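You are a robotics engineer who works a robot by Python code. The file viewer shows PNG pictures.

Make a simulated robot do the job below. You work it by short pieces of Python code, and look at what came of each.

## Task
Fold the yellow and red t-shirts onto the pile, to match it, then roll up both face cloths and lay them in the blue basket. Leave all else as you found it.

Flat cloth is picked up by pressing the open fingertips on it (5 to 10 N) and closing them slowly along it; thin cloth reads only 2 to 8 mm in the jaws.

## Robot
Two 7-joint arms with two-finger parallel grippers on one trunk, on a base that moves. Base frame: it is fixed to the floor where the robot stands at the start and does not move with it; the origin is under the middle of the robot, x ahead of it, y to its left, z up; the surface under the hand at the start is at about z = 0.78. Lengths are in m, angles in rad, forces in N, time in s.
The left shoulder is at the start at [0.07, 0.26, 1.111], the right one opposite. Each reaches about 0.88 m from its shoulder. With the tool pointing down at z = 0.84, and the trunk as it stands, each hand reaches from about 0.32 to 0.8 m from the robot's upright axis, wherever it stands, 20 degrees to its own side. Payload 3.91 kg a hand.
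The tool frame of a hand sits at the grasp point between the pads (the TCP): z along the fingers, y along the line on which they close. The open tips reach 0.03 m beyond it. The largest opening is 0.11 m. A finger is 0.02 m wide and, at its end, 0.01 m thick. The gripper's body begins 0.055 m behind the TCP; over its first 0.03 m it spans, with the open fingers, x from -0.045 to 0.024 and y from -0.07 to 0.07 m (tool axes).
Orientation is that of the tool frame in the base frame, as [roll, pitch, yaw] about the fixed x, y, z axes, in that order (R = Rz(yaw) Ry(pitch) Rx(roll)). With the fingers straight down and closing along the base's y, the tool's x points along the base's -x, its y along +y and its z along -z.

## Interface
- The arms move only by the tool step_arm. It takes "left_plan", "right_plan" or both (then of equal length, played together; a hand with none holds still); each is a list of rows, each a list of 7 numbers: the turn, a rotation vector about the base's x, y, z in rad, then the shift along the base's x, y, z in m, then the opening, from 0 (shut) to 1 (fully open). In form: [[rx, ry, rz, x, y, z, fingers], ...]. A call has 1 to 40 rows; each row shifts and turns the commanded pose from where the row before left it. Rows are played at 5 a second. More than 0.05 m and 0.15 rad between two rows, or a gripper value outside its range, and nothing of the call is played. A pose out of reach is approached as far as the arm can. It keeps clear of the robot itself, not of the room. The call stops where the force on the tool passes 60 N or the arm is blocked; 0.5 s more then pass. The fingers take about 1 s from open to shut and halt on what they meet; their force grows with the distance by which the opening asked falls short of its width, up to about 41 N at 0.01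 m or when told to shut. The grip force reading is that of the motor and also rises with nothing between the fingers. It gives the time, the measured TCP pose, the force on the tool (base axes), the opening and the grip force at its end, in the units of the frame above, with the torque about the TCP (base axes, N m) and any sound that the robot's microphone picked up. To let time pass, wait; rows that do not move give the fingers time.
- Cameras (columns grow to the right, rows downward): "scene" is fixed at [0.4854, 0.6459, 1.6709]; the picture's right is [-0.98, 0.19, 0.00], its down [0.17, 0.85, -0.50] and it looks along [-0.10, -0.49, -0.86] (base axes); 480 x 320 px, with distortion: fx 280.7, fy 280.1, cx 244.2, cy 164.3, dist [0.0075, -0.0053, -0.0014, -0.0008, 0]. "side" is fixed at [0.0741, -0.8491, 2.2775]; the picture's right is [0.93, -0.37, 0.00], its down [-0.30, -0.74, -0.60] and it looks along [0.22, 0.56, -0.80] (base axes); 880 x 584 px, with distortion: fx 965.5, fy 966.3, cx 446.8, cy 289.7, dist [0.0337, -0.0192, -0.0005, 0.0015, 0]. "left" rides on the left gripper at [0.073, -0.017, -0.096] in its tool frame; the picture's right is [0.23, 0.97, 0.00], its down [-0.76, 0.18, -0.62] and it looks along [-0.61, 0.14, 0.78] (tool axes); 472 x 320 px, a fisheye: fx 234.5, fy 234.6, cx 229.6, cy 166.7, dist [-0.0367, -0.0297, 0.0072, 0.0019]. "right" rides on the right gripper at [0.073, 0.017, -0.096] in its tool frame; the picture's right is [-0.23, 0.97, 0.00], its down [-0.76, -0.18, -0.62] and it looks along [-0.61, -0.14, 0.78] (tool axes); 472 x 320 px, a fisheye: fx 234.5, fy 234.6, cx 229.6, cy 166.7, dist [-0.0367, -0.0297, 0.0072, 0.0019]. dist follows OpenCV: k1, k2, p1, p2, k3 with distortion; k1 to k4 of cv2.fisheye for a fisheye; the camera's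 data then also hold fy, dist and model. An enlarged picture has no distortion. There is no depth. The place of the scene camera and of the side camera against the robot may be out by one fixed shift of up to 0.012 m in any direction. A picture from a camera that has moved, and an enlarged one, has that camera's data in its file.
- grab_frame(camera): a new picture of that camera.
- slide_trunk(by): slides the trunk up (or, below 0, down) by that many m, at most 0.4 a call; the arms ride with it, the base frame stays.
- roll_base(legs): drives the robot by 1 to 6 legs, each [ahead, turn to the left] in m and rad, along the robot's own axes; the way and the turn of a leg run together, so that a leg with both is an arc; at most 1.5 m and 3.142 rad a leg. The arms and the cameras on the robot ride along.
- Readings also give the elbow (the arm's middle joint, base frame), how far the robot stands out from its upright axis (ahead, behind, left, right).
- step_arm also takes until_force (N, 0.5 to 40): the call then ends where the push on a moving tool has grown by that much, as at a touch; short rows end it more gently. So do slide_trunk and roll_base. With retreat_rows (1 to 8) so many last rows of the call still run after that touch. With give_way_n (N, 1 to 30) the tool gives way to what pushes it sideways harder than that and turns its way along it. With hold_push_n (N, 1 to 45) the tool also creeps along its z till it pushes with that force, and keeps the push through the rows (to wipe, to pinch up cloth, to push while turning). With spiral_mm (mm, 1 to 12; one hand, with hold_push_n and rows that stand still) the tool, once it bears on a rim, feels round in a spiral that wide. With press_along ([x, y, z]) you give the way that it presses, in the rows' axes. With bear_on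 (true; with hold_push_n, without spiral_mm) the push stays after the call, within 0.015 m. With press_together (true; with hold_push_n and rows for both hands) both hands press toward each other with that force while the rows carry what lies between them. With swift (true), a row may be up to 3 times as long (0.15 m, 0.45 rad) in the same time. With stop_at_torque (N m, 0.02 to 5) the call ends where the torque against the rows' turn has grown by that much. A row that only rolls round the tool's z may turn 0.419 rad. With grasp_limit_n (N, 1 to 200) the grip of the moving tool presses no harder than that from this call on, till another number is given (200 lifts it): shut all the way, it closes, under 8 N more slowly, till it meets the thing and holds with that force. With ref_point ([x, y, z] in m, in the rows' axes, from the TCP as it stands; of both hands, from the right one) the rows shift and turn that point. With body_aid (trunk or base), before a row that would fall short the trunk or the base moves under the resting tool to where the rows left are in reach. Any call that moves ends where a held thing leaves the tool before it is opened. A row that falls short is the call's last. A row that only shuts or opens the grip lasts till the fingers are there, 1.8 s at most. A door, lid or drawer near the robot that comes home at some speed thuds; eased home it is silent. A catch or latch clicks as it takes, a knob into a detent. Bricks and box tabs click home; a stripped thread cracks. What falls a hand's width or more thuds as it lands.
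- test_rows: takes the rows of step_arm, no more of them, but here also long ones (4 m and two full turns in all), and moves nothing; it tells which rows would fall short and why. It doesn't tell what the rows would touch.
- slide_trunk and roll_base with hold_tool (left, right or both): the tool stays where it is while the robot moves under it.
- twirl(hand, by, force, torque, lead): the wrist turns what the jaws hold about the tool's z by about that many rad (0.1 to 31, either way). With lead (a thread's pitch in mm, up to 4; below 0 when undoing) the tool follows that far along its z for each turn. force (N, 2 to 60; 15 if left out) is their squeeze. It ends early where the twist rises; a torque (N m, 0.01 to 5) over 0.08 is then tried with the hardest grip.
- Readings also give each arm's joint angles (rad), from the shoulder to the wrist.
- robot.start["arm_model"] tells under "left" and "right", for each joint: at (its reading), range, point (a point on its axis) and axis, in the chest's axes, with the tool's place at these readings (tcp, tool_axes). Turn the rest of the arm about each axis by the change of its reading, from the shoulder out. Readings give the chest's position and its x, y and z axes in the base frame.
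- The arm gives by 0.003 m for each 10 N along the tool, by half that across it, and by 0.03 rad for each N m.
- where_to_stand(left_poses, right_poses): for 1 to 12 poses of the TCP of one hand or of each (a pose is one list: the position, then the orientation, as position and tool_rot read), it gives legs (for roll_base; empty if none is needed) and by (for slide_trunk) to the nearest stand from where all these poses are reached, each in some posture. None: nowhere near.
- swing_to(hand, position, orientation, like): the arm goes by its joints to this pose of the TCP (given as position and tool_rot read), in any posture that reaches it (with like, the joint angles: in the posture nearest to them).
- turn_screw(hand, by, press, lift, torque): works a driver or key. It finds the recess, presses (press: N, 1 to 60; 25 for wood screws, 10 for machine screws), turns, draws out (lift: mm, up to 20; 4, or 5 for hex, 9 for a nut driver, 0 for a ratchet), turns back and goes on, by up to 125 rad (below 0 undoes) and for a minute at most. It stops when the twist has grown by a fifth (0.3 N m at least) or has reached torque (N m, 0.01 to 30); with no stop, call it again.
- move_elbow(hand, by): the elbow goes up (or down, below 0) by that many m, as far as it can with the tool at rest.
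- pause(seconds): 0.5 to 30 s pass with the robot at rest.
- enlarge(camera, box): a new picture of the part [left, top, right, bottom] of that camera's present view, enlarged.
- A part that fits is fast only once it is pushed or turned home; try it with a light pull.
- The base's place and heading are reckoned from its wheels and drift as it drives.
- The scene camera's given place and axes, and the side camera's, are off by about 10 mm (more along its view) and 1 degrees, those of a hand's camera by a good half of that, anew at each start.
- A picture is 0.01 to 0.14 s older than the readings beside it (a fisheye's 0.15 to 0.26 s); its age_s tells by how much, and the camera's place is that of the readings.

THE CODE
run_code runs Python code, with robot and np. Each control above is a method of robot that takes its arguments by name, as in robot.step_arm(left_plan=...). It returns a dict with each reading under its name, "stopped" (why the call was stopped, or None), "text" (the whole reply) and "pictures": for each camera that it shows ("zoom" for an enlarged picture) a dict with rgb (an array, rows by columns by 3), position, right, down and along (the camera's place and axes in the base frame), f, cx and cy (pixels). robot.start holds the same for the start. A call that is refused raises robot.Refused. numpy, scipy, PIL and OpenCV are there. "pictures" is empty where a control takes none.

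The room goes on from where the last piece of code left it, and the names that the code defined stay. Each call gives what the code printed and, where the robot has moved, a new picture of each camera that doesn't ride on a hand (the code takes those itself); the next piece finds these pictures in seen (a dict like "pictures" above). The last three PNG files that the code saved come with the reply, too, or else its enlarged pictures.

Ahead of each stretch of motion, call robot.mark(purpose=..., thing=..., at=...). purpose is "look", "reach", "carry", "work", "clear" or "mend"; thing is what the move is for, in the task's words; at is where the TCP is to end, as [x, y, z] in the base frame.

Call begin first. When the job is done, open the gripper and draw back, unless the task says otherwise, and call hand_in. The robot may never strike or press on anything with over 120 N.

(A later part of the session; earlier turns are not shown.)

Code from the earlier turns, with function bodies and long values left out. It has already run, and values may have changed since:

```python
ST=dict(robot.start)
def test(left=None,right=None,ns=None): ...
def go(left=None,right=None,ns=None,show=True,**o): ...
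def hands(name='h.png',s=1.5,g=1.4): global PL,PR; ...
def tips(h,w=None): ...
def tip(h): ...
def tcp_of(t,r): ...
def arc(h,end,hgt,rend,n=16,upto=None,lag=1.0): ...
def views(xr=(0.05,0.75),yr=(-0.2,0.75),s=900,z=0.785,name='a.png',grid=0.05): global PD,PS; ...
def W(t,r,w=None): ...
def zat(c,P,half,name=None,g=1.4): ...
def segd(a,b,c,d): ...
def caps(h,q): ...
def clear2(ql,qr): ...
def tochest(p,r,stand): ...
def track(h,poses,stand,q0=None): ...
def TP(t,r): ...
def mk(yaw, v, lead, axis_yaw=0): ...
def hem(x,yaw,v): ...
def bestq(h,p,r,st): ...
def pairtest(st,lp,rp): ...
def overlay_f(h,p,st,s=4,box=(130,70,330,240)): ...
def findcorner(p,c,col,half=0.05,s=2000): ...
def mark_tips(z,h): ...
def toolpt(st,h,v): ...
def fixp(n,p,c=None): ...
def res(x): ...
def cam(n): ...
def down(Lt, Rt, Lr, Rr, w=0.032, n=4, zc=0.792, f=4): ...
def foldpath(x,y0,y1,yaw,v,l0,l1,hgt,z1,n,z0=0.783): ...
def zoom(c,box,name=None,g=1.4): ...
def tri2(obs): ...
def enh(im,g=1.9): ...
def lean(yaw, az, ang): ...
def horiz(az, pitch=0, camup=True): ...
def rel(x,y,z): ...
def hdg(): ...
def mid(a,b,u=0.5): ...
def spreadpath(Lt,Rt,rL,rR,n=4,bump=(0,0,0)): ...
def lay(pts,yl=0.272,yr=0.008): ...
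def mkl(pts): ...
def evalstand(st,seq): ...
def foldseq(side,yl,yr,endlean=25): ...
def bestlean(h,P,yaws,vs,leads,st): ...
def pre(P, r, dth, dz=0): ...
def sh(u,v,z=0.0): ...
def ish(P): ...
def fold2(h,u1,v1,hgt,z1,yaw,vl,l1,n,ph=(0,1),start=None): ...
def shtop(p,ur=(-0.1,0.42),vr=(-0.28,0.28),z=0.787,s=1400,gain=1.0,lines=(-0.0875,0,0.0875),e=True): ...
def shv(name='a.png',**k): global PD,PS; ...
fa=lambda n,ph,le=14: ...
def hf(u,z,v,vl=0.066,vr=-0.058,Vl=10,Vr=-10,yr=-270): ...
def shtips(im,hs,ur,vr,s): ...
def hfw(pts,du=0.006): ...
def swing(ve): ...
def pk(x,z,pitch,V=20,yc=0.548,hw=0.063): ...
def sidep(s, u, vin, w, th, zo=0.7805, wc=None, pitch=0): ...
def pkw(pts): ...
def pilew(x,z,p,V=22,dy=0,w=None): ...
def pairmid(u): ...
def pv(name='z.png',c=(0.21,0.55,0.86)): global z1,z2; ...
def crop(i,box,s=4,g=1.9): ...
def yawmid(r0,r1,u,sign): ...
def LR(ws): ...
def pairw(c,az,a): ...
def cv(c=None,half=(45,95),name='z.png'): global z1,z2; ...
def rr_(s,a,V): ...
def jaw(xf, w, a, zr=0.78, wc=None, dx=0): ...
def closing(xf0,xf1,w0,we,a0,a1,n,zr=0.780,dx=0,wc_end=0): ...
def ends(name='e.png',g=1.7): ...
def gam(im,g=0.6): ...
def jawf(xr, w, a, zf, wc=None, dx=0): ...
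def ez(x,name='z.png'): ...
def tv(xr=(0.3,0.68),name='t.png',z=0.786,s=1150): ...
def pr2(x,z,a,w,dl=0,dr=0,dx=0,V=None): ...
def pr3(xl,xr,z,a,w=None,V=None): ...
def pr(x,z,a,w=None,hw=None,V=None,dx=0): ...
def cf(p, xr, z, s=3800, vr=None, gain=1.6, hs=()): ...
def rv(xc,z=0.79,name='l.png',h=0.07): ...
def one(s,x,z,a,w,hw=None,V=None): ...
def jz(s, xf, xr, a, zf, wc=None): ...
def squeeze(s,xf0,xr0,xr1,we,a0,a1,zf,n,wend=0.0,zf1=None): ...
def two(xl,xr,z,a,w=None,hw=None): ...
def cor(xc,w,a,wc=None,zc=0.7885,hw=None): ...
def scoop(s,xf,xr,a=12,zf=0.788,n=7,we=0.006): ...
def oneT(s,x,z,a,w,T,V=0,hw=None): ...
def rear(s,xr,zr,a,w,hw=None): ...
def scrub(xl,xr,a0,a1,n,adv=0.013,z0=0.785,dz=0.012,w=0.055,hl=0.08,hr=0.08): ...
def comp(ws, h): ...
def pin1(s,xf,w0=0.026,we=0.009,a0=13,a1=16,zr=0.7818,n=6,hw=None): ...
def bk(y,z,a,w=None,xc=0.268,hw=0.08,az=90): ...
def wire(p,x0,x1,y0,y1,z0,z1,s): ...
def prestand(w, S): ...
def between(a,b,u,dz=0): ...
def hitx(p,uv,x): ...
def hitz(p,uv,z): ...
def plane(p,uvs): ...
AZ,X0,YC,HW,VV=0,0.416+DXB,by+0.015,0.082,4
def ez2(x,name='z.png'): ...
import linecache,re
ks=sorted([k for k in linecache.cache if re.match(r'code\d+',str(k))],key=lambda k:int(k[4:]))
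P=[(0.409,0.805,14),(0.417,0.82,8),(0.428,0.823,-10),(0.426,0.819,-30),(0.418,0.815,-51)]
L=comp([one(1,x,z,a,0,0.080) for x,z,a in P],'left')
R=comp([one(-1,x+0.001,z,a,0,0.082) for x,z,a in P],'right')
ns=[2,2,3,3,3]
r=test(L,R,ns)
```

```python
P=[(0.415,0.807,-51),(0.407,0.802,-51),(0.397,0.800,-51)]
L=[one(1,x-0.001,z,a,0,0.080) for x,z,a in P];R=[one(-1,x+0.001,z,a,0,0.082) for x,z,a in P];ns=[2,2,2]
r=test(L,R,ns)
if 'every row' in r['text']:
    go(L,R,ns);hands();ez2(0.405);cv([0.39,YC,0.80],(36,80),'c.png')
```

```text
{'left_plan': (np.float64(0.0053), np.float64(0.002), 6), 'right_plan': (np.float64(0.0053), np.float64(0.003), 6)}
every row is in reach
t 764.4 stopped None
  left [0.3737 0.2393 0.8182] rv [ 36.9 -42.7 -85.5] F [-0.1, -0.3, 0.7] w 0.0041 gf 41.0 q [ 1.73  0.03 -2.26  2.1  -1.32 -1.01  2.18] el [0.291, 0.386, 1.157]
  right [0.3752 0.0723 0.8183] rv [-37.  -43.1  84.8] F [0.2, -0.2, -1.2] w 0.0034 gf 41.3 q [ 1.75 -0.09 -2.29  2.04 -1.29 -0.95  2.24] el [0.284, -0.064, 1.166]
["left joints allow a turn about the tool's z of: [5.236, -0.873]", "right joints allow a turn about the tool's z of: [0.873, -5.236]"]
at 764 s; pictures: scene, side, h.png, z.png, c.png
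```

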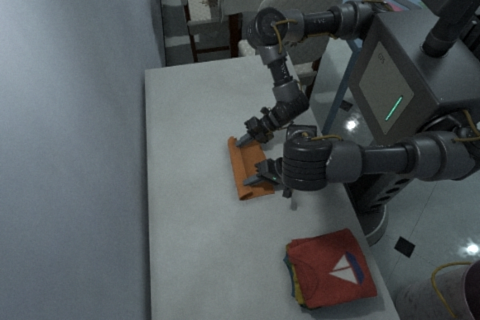

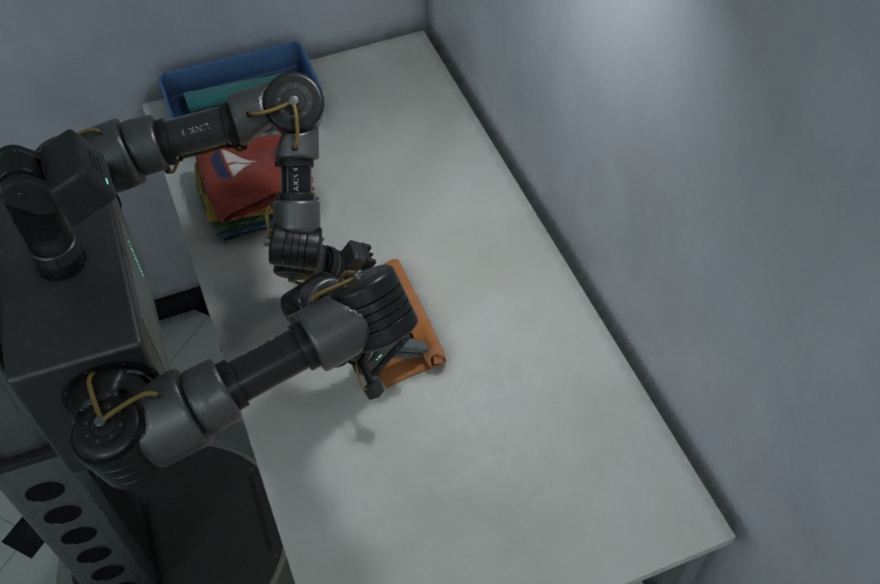

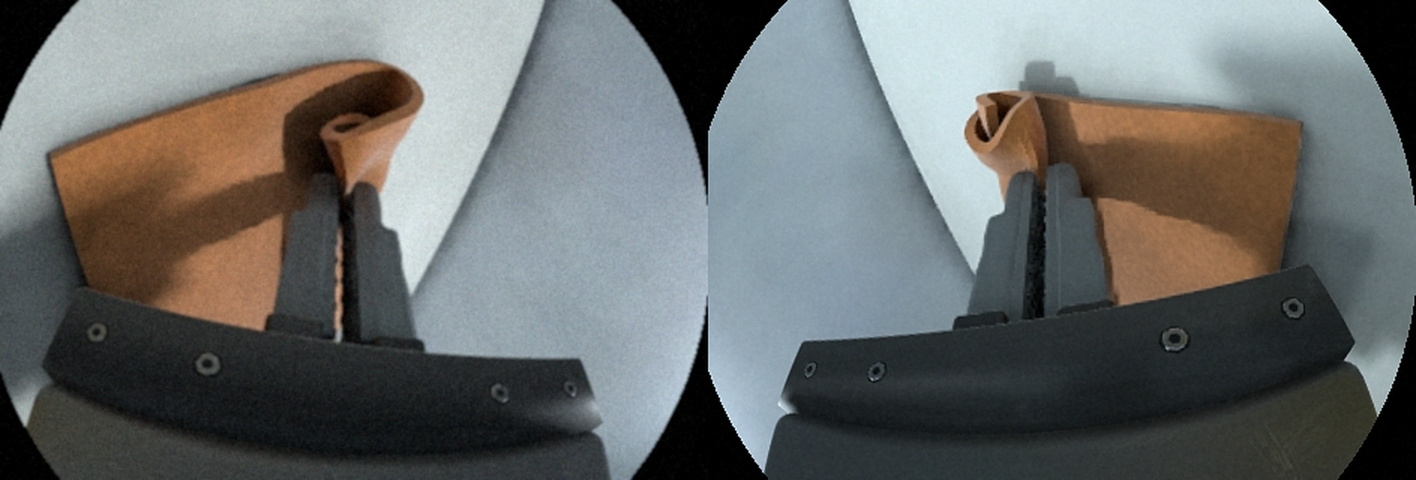

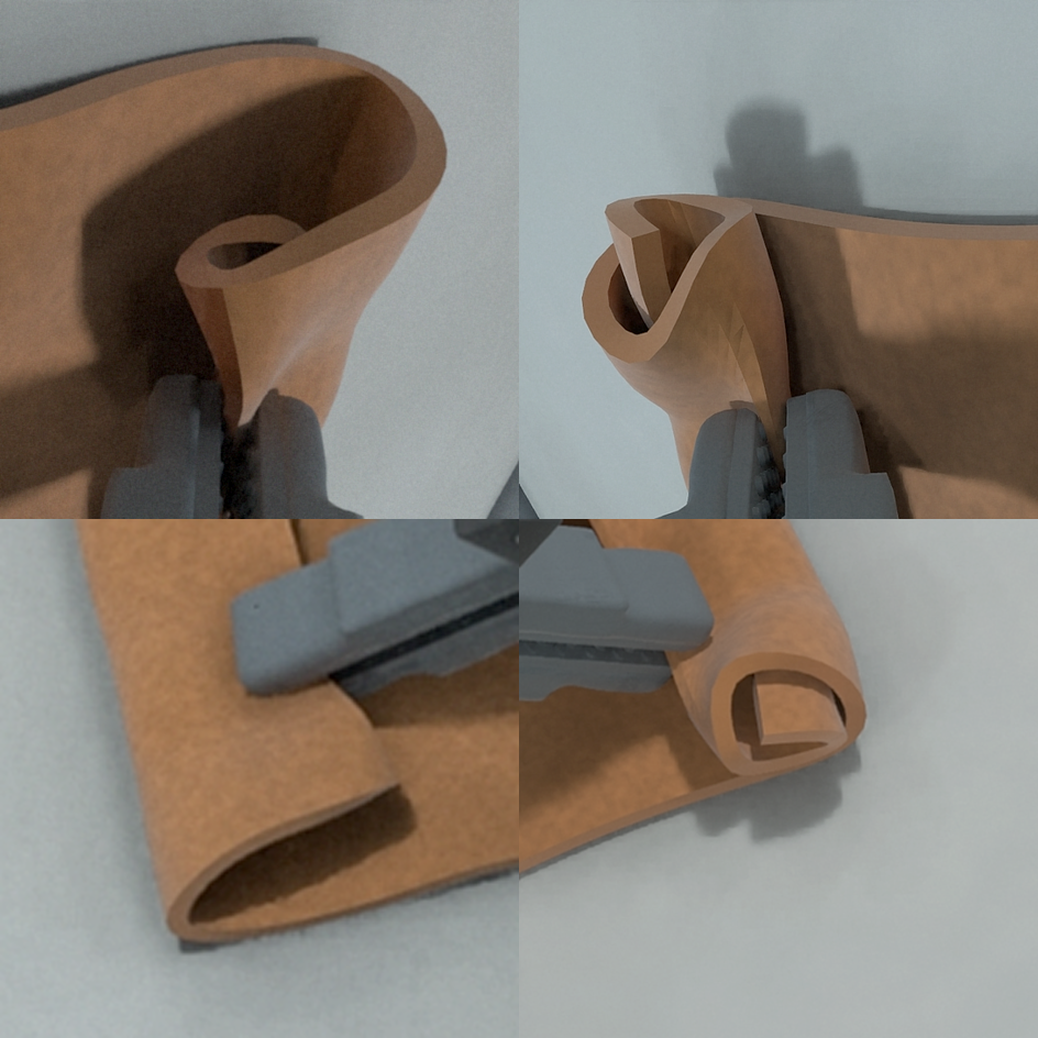

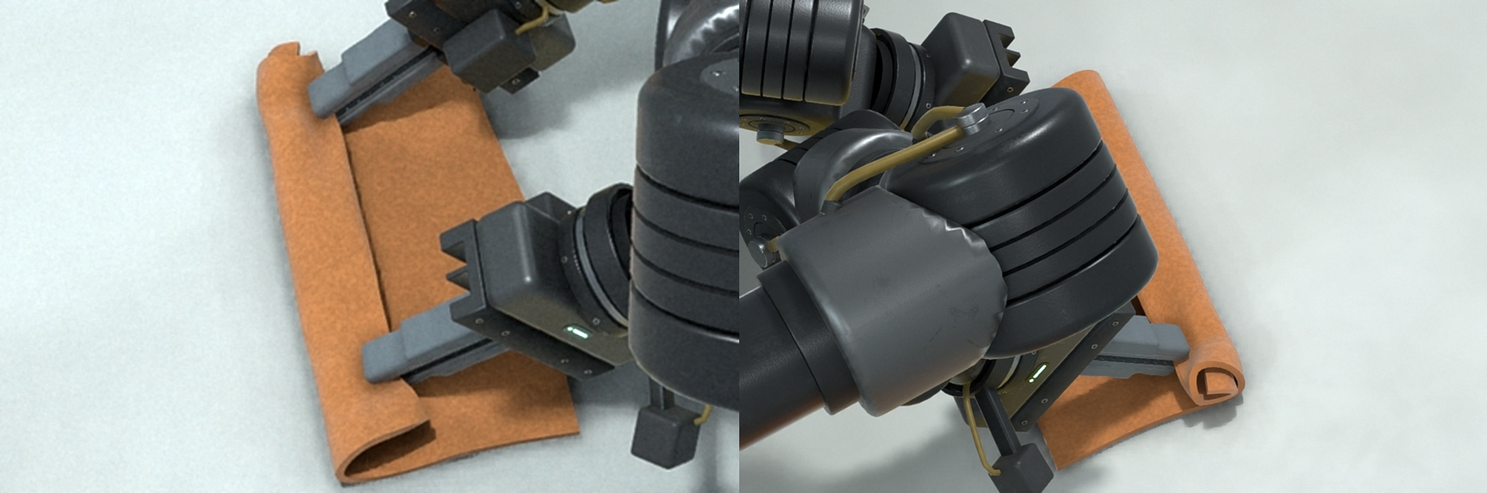

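```python
x=0.396
L=[one(1,x+0.005,0.8075,-50,0.022,0.081),one(1,x-0.014,0.809,-43,0.024,0.081),one(1,x-0.016,0.828,-32,0.026,0.081),one(1,x+0.002,0.837,-10,0.028,0.080),one(1,x+0.02,0.828,9,0.03,0.078)]
ns=[3,2,2,3,3]
r=test(L,None,ns)
if 'every row' in r['text']:
    go(L,None,ns);hands();rv(0.37,0.79,h=0.08);ez2(0.405)
```

```text
{'left_plan': (np.float64(0.0123), np.float64(0.128), 13)}
every row is in reach
t 767.5 stopped None
  left [0.4199 0.2347 0.8579] rv [ -6.6   7.  -89.8] F [-0.1, 1.1, 0.0] w 0.0283 gf 0.1 q [ 1.8   0.05 -2.09  1.23 -1.23  0.53  1.17] el [0.286, 0.393, 1.192]
  right [0.3753 0.0721 0.8185] rv [-37.  -43.1  84.8] F [0.1, -1.7, -1.3] w 0.0034 gf 41.1 q [ 1.75 -0.09 -2.29  2.04 -1.29 -0.95  2.24] el [0.284, -0.064, 1.167]
["left joints allow a turn about the tool's z of: [4.538, -1.92]"]
at 768 s; pictures: scene, side, h.png, l.png, z.png
```

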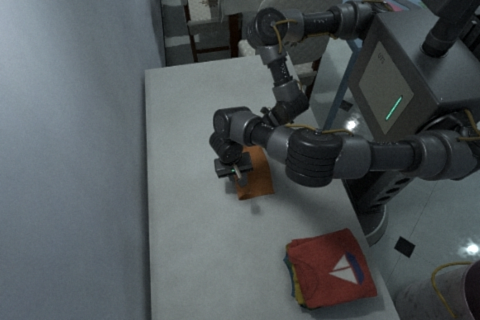

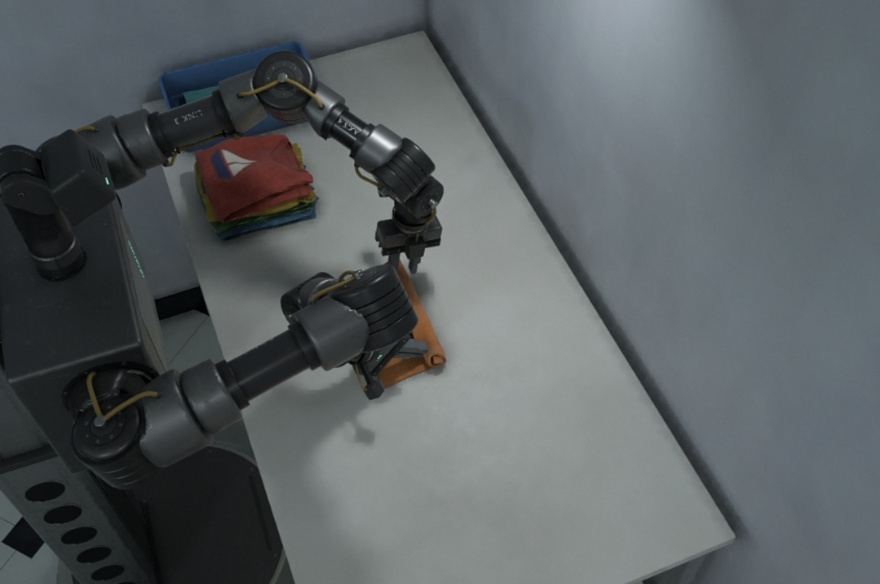

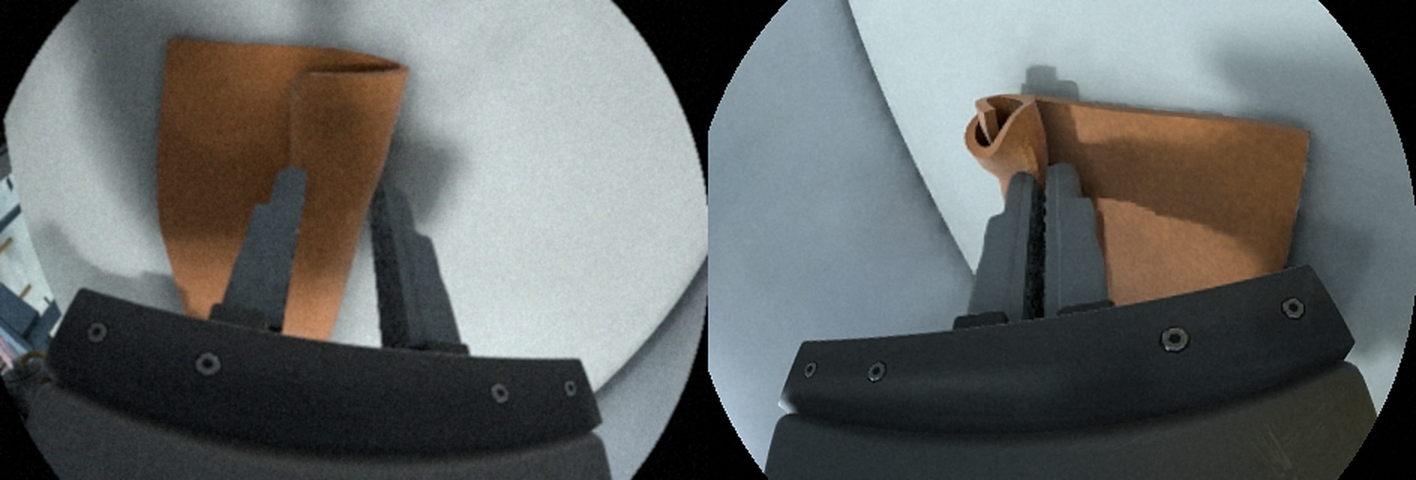

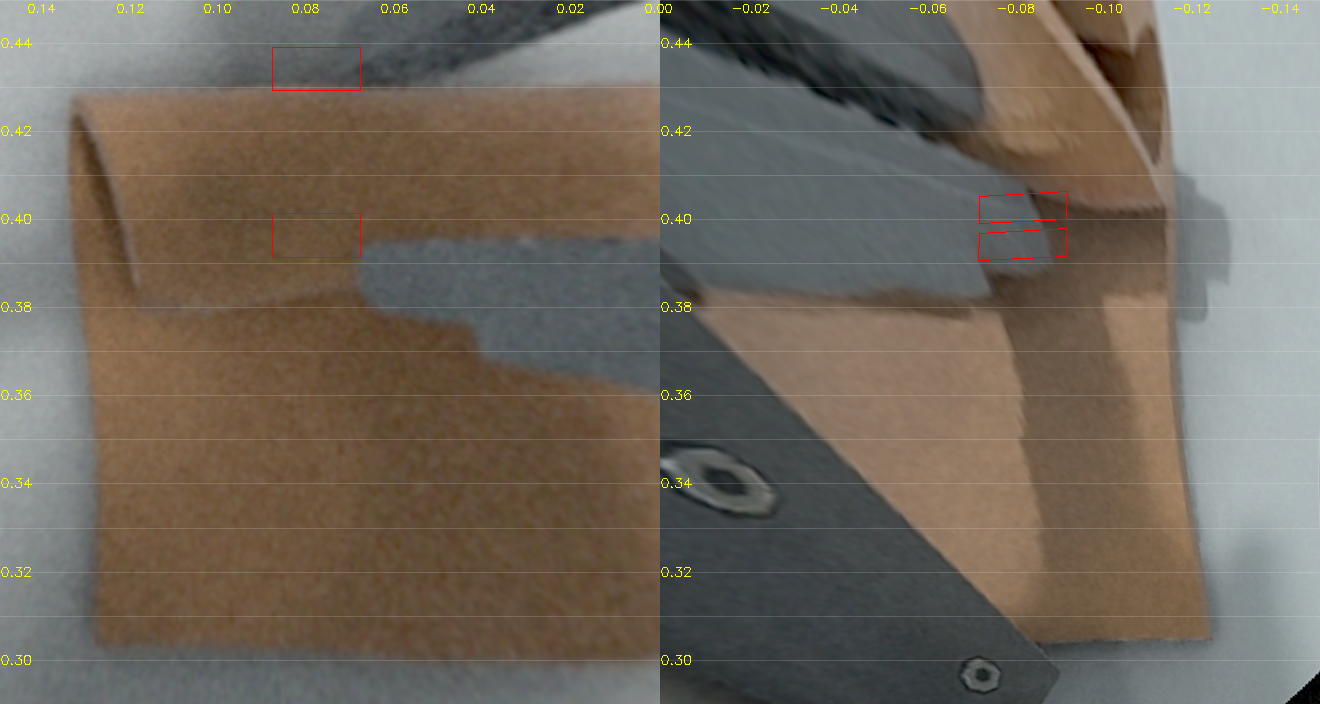

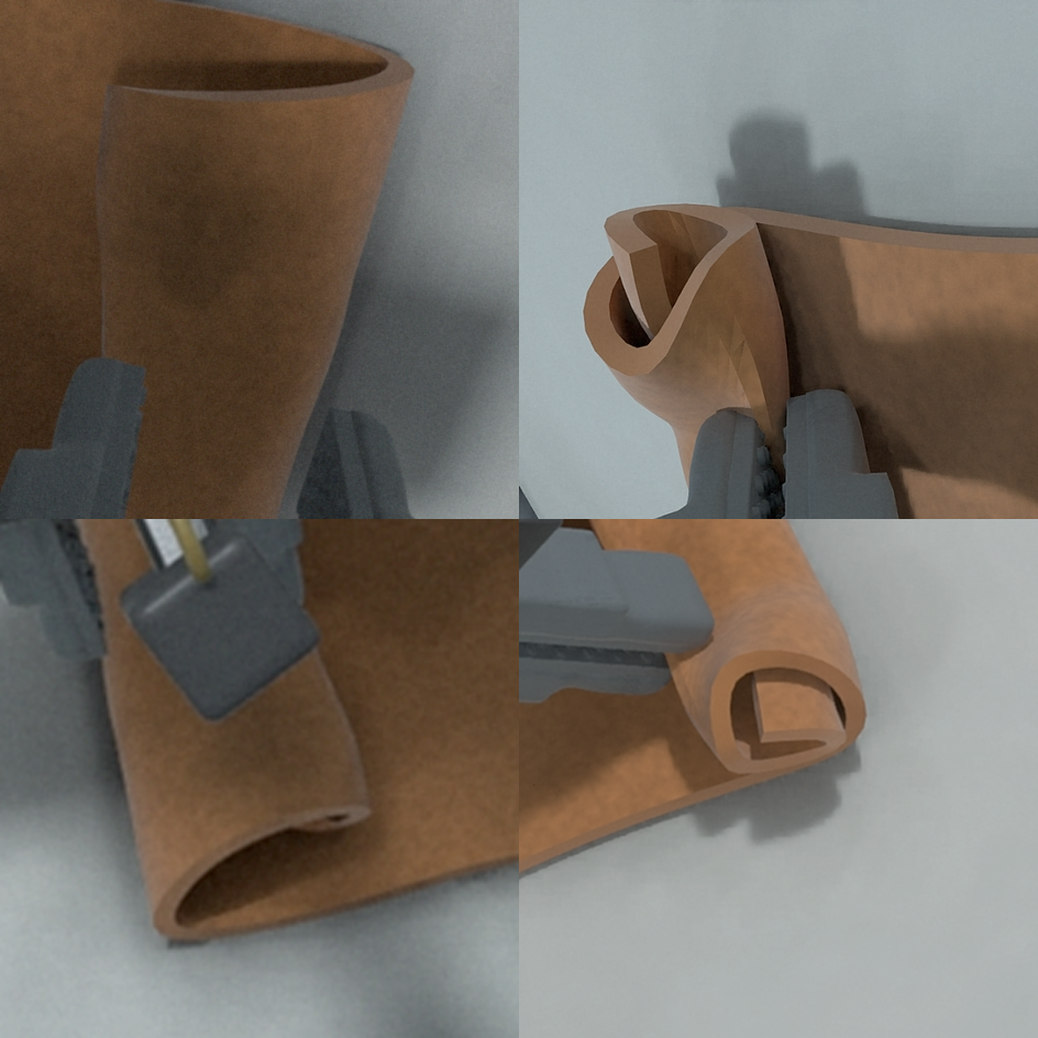

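```python
L,ns=pin1(1,0.403,w0=0.032,we=0.009,a0=12,a1=16,n=7,hw=0.076)
r=test(L,None,ns)
if 'every row' in r['text']:
    r=go(L,None,ns);hands();rv(0.38,0.79,h=0.07);ez2(0.405)
```

```text
{'left_plan': (np.float64(0.0145), np.float64(0.029), 11)}
every row is in reach
t 770.7 stopped None
  left [0.4177 0.2322 0.8186] rv [-13.   12.4 -89.2] F [1.0, -0.9, 8.1] w 0.0083 gf 35.0 q [ 1.71 -0.04 -2.19  1.   -1.25  0.7   1.03] el [0.289, 0.361, 1.153]
  right [0.3747 0.0721 0.8187] rv [-37.  -43.1  84.8] F [-0.1, -0.1, -1.1] w 0.0034 gf 40.8 q [ 1.75 -0.09 -2.29  2.04 -1.29 -0.95  2.23] el [0.284, -0.064, 1.167]
["left joints allow a turn about the tool's z of: [4.363, -2.094]"]
at 771 s; pictures: scene, side, h.png, l.png, z.png
```

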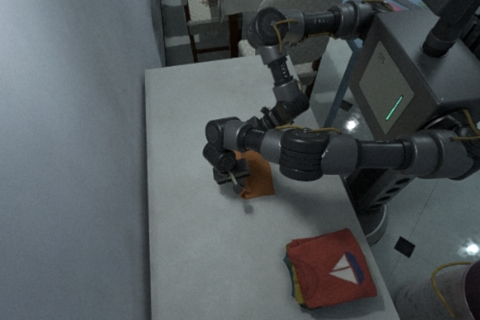

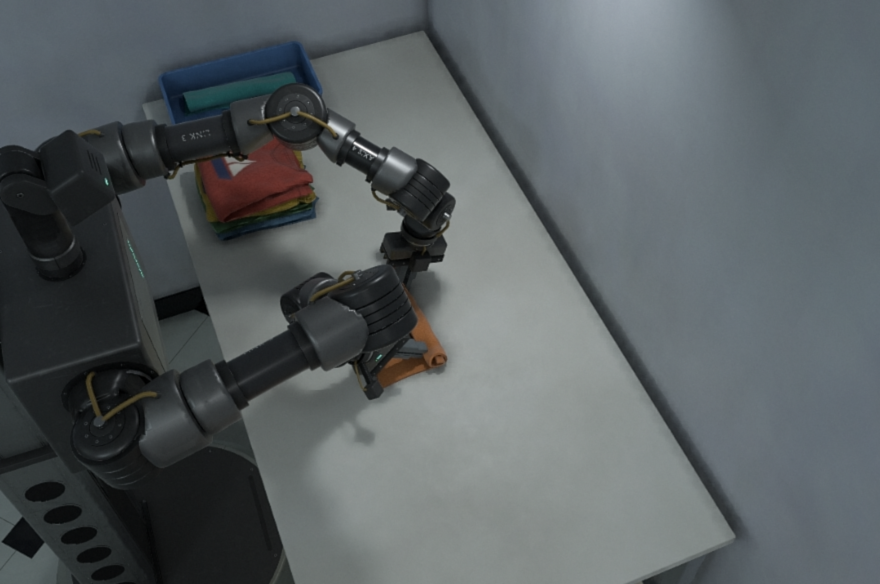

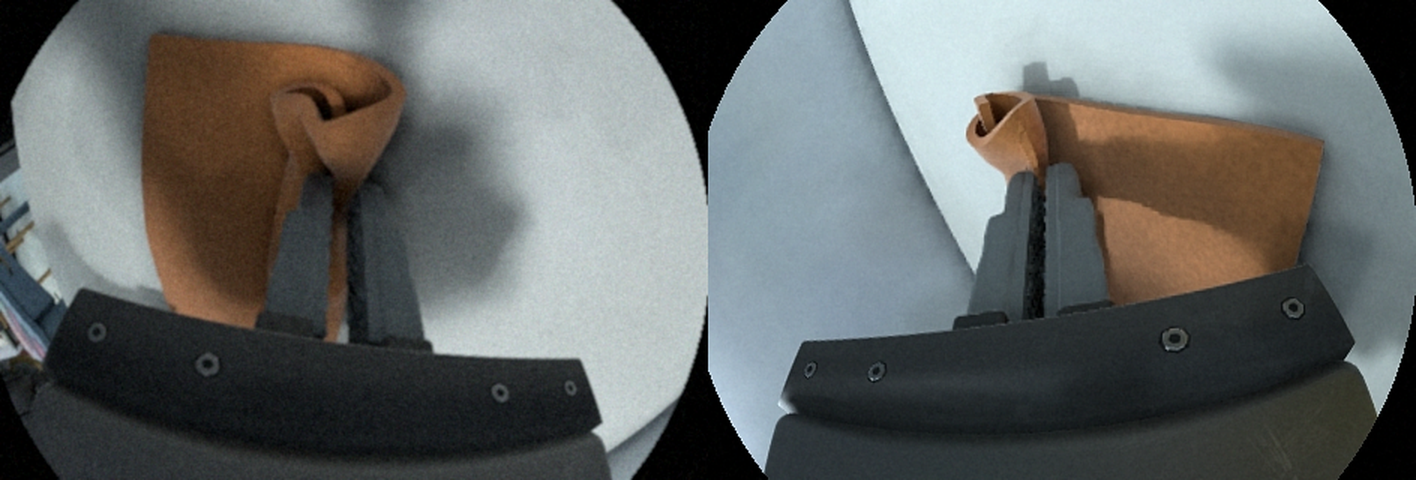

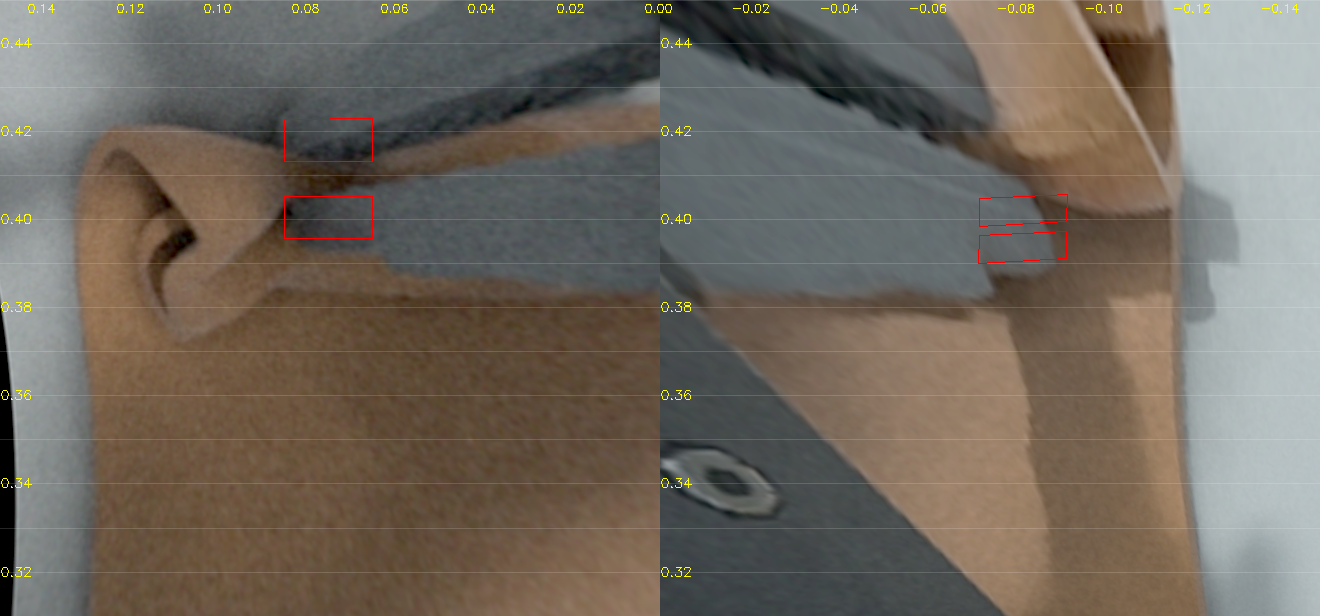

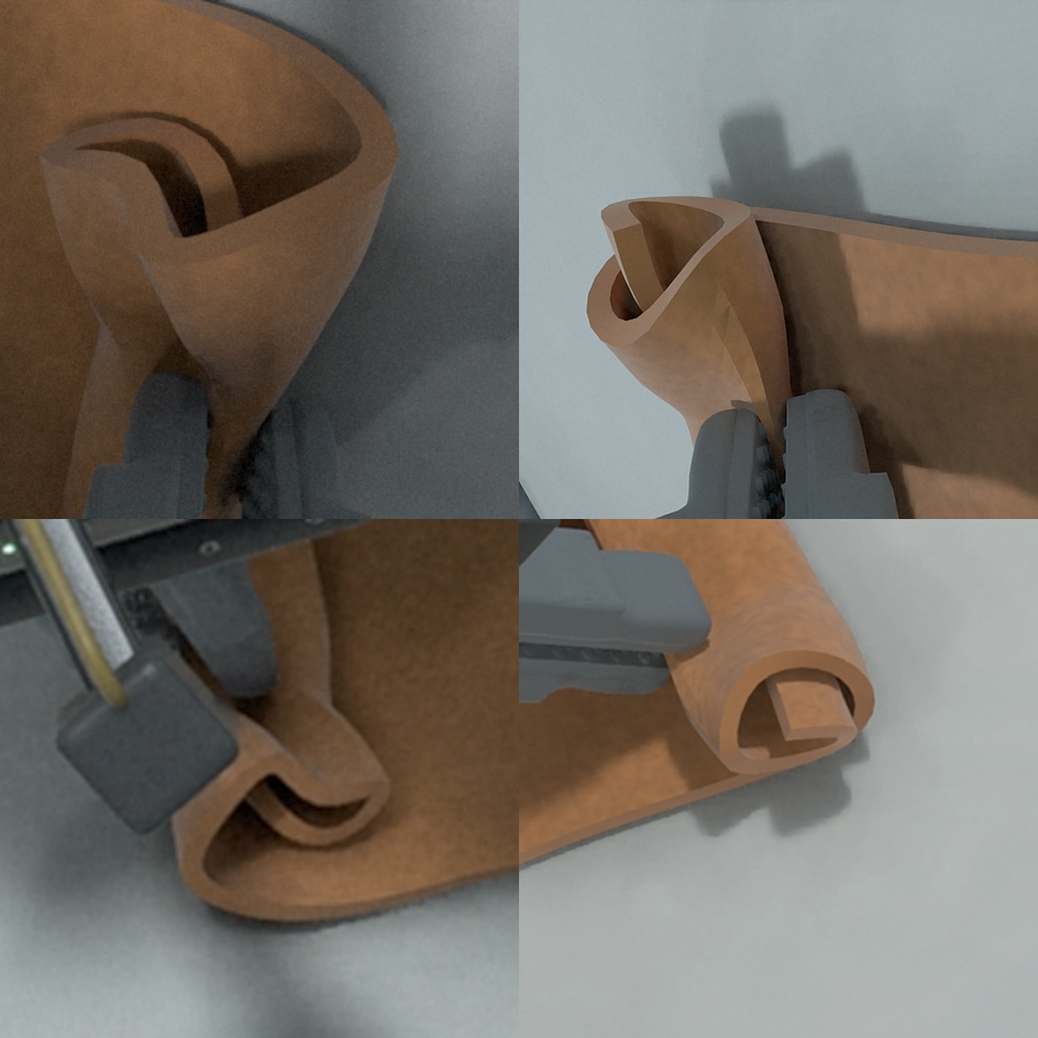

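```python
x=0.398
R=[one(-1,x+0.005,0.8075,-50,0.022,0.083),one(-1,x-0.014,0.809,-43,0.024,0.083),one(-1,x-0.016,0.831,-32,0.026,0.084),one(-1,x+0.003,0.841,-10,0.028,0.084),one(-1,x+0.021,0.831,9,0.03,0.084)]
L=comp([one(1,0.408,0.797,13,0,0.076)]*5,'left');ns=[3,2,2,3,3]
r=test(L,R,ns)
if 'every row' in r['text']:
    go(L,R,ns);hands();rv(0.38,0.795,h=0.08);ez2(0.41)
```

```text
{'left_plan': (np.float64(0.0053), np.float64(0.019), 13), 'right_plan': (np.float64(0.0138), np.float64(0.128), 13)}
every row is in reach
t 774.0 stopped None
  left [0.4138 0.2332 0.8259] rv [ -9.6  10.2 -89.3] F [0.6, 0.8, 0.7] w 0.0077 gf 32.5 q [ 1.75  0.01 -2.17  1.15 -1.18  0.6   1.15] el [0.289, 0.378, 1.171]
  right [0.4241 0.073  0.8604] rv [ 7.   7.  90.2] F [0.3, 0.0, 0.3] w 0.029 gf 0.0 q [ 1.83 -0.04 -2.17  1.15 -1.16  0.62  1.18] el [0.281, -0.079, 1.197]
["left joints allow a turn about the tool's z of: [4.363, -1.92]", "right joints allow a turn about the tool's z of: [1.92, -4.538]"]
at 774 s; pictures: scene, side, h.png, l.png, z.png
```

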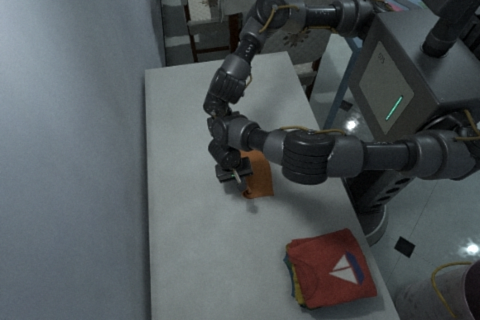

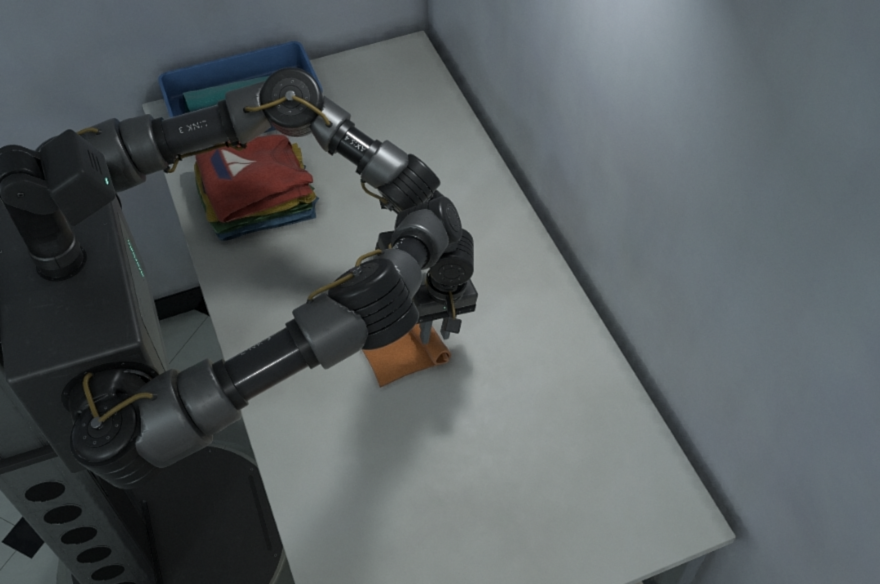

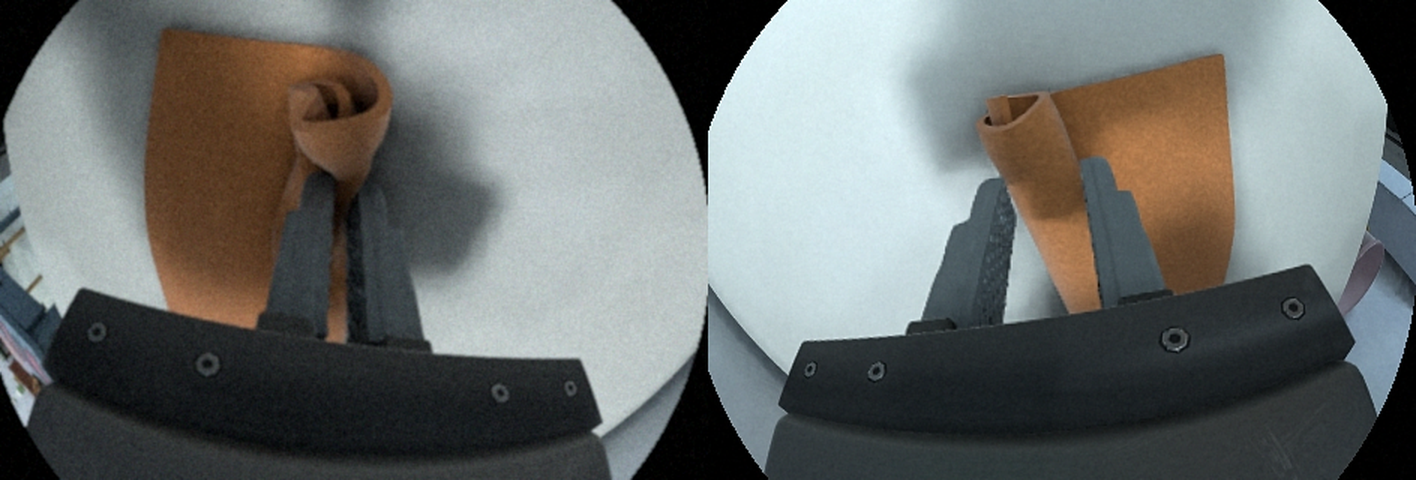

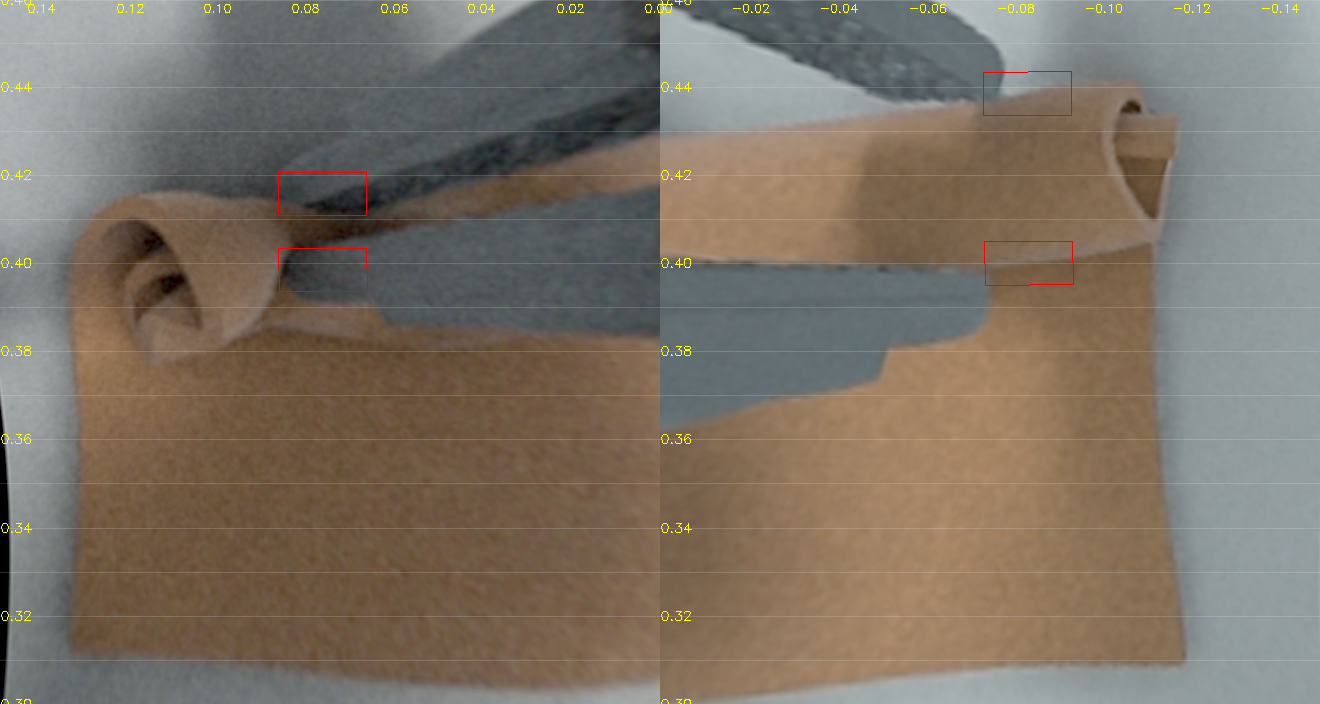

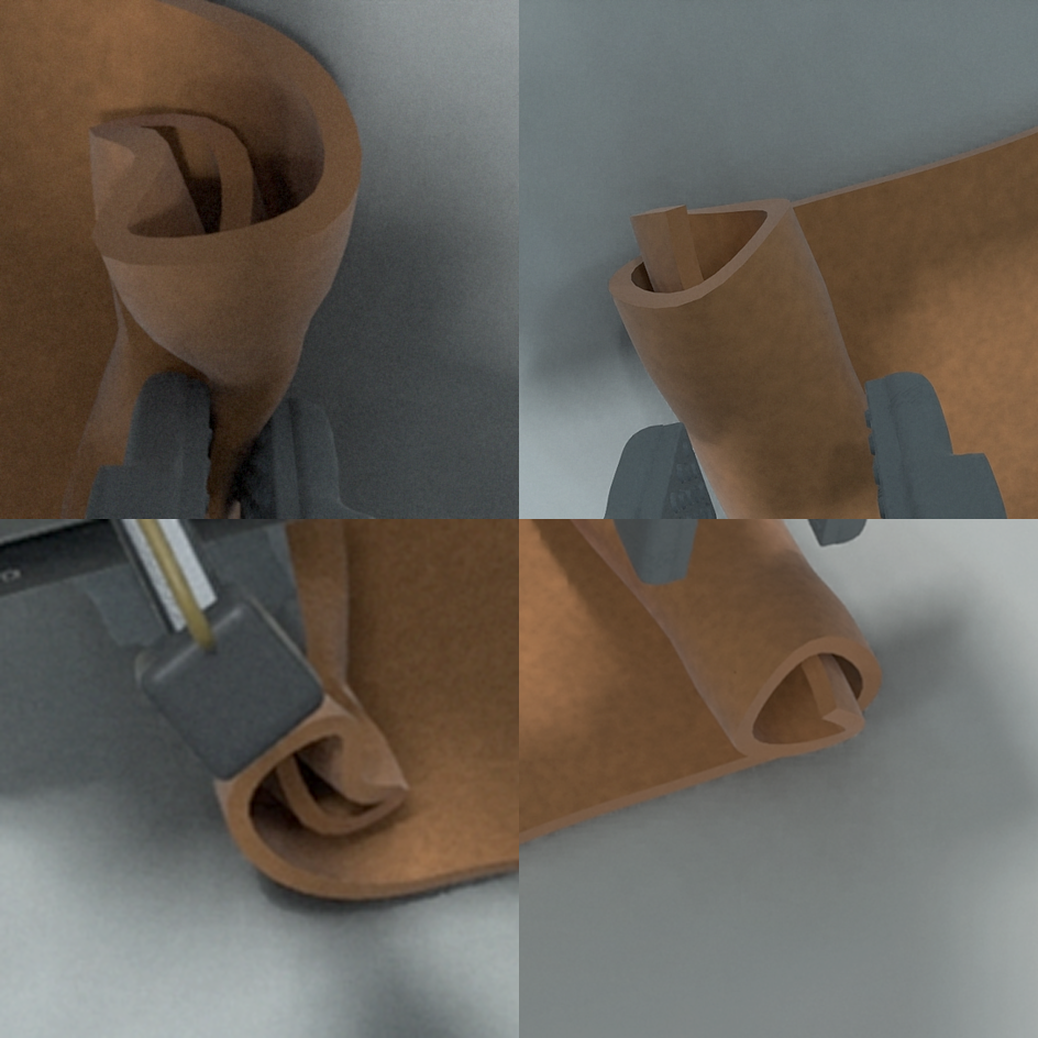

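```python
R,ns=pin1(-1,0.413,w0=0.031,we=0.009,a0=12,a1=16,n=7,hw=0.083)
r=test(None,R,ns)
if 'every row' in r['text']:
    r=go(None,R,ns)
    if ST['right_grip_width']>0.0065 and not r['stopped']:
        P=[(0.418,0.806,14),(0.424,0.821,7),(0.432,0.825,-11),(0.430,0.821,-31),(0.422,0.816,-51)]
        L=[one(1,x-0.003,z+0.001,a,0,0.076) for x,z,a in P];R=comp([one(-1,x+0.001,z-0.001,a,0,0.083) for x,z,a in P],'right');ns=[2,2,3,3,3]
        r=test(L,R,ns)
        if 'every row' in r['text']: go(L,R,ns)
    hands();ez2(0.42);cv([0.40,YC,0.80],(36,80),'c.png')
```

```text
{'right_plan': (np.float64(0.0175), np.float64(0.027), 11)}
every row is in reach
t 777.5 stopped None
  left [0.4136 0.2333 0.8265] rv [ -9.6  10.1 -89.2] F [0.0, 0.8, 0.6] w 0.0077 gf 32.8 q [ 1.75  0.01 -2.17  1.15 -1.19  0.6   1.15] el [0.289, 0.377, 1.171]
  right [0.4278 0.0746 0.8191] rv [13.1 12.1 89.5] F [0.3, 2.0, 8.0] w 0.0103 gf 39.0 q [ 1.72 -0.15 -2.32  0.88 -1.17  0.84  1.04] el [0.281, -0.04, 1.151]
["right joints allow a turn about the tool's z of: [2.094, -4.363]"]
{'left_plan': (np.float64(0.0089), np.float64(0.117), 13), 'right_plan': (np.float64(0.0094), np.float64(0.117), 13)}
every row is in reach
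t 780.7 stopped None
  left [0.3962 0.2349 0.8353] rv [ 36.6 -42.8 -85.6] F [-0.3, 1.1, 0.3] w 0.0065 gf 27.5 q [ 1.76  0.09 -2.21  2.05 -1.2  -0.96  1.99] el [0.289, 0.409, 1.172]
  right [0.3995 0.0707 0.8329] rv [-37.3 -42.5  84.8] F [-0.1, -1.7, -1.0] w 0.007 gf 25.0 q [ 1.78 -0.02 -2.26  1.99 -1.18 -0.91  2.05] el [0.285, -0.089, 1.179]
["left joints allow a turn about the tool's z of: [5.061, -1.047]", "right joints allow a turn about the tool's z of: [1.047, -5.236]"]
at 781 s; pictures: scene, side, h.png, z.png, c.png
```

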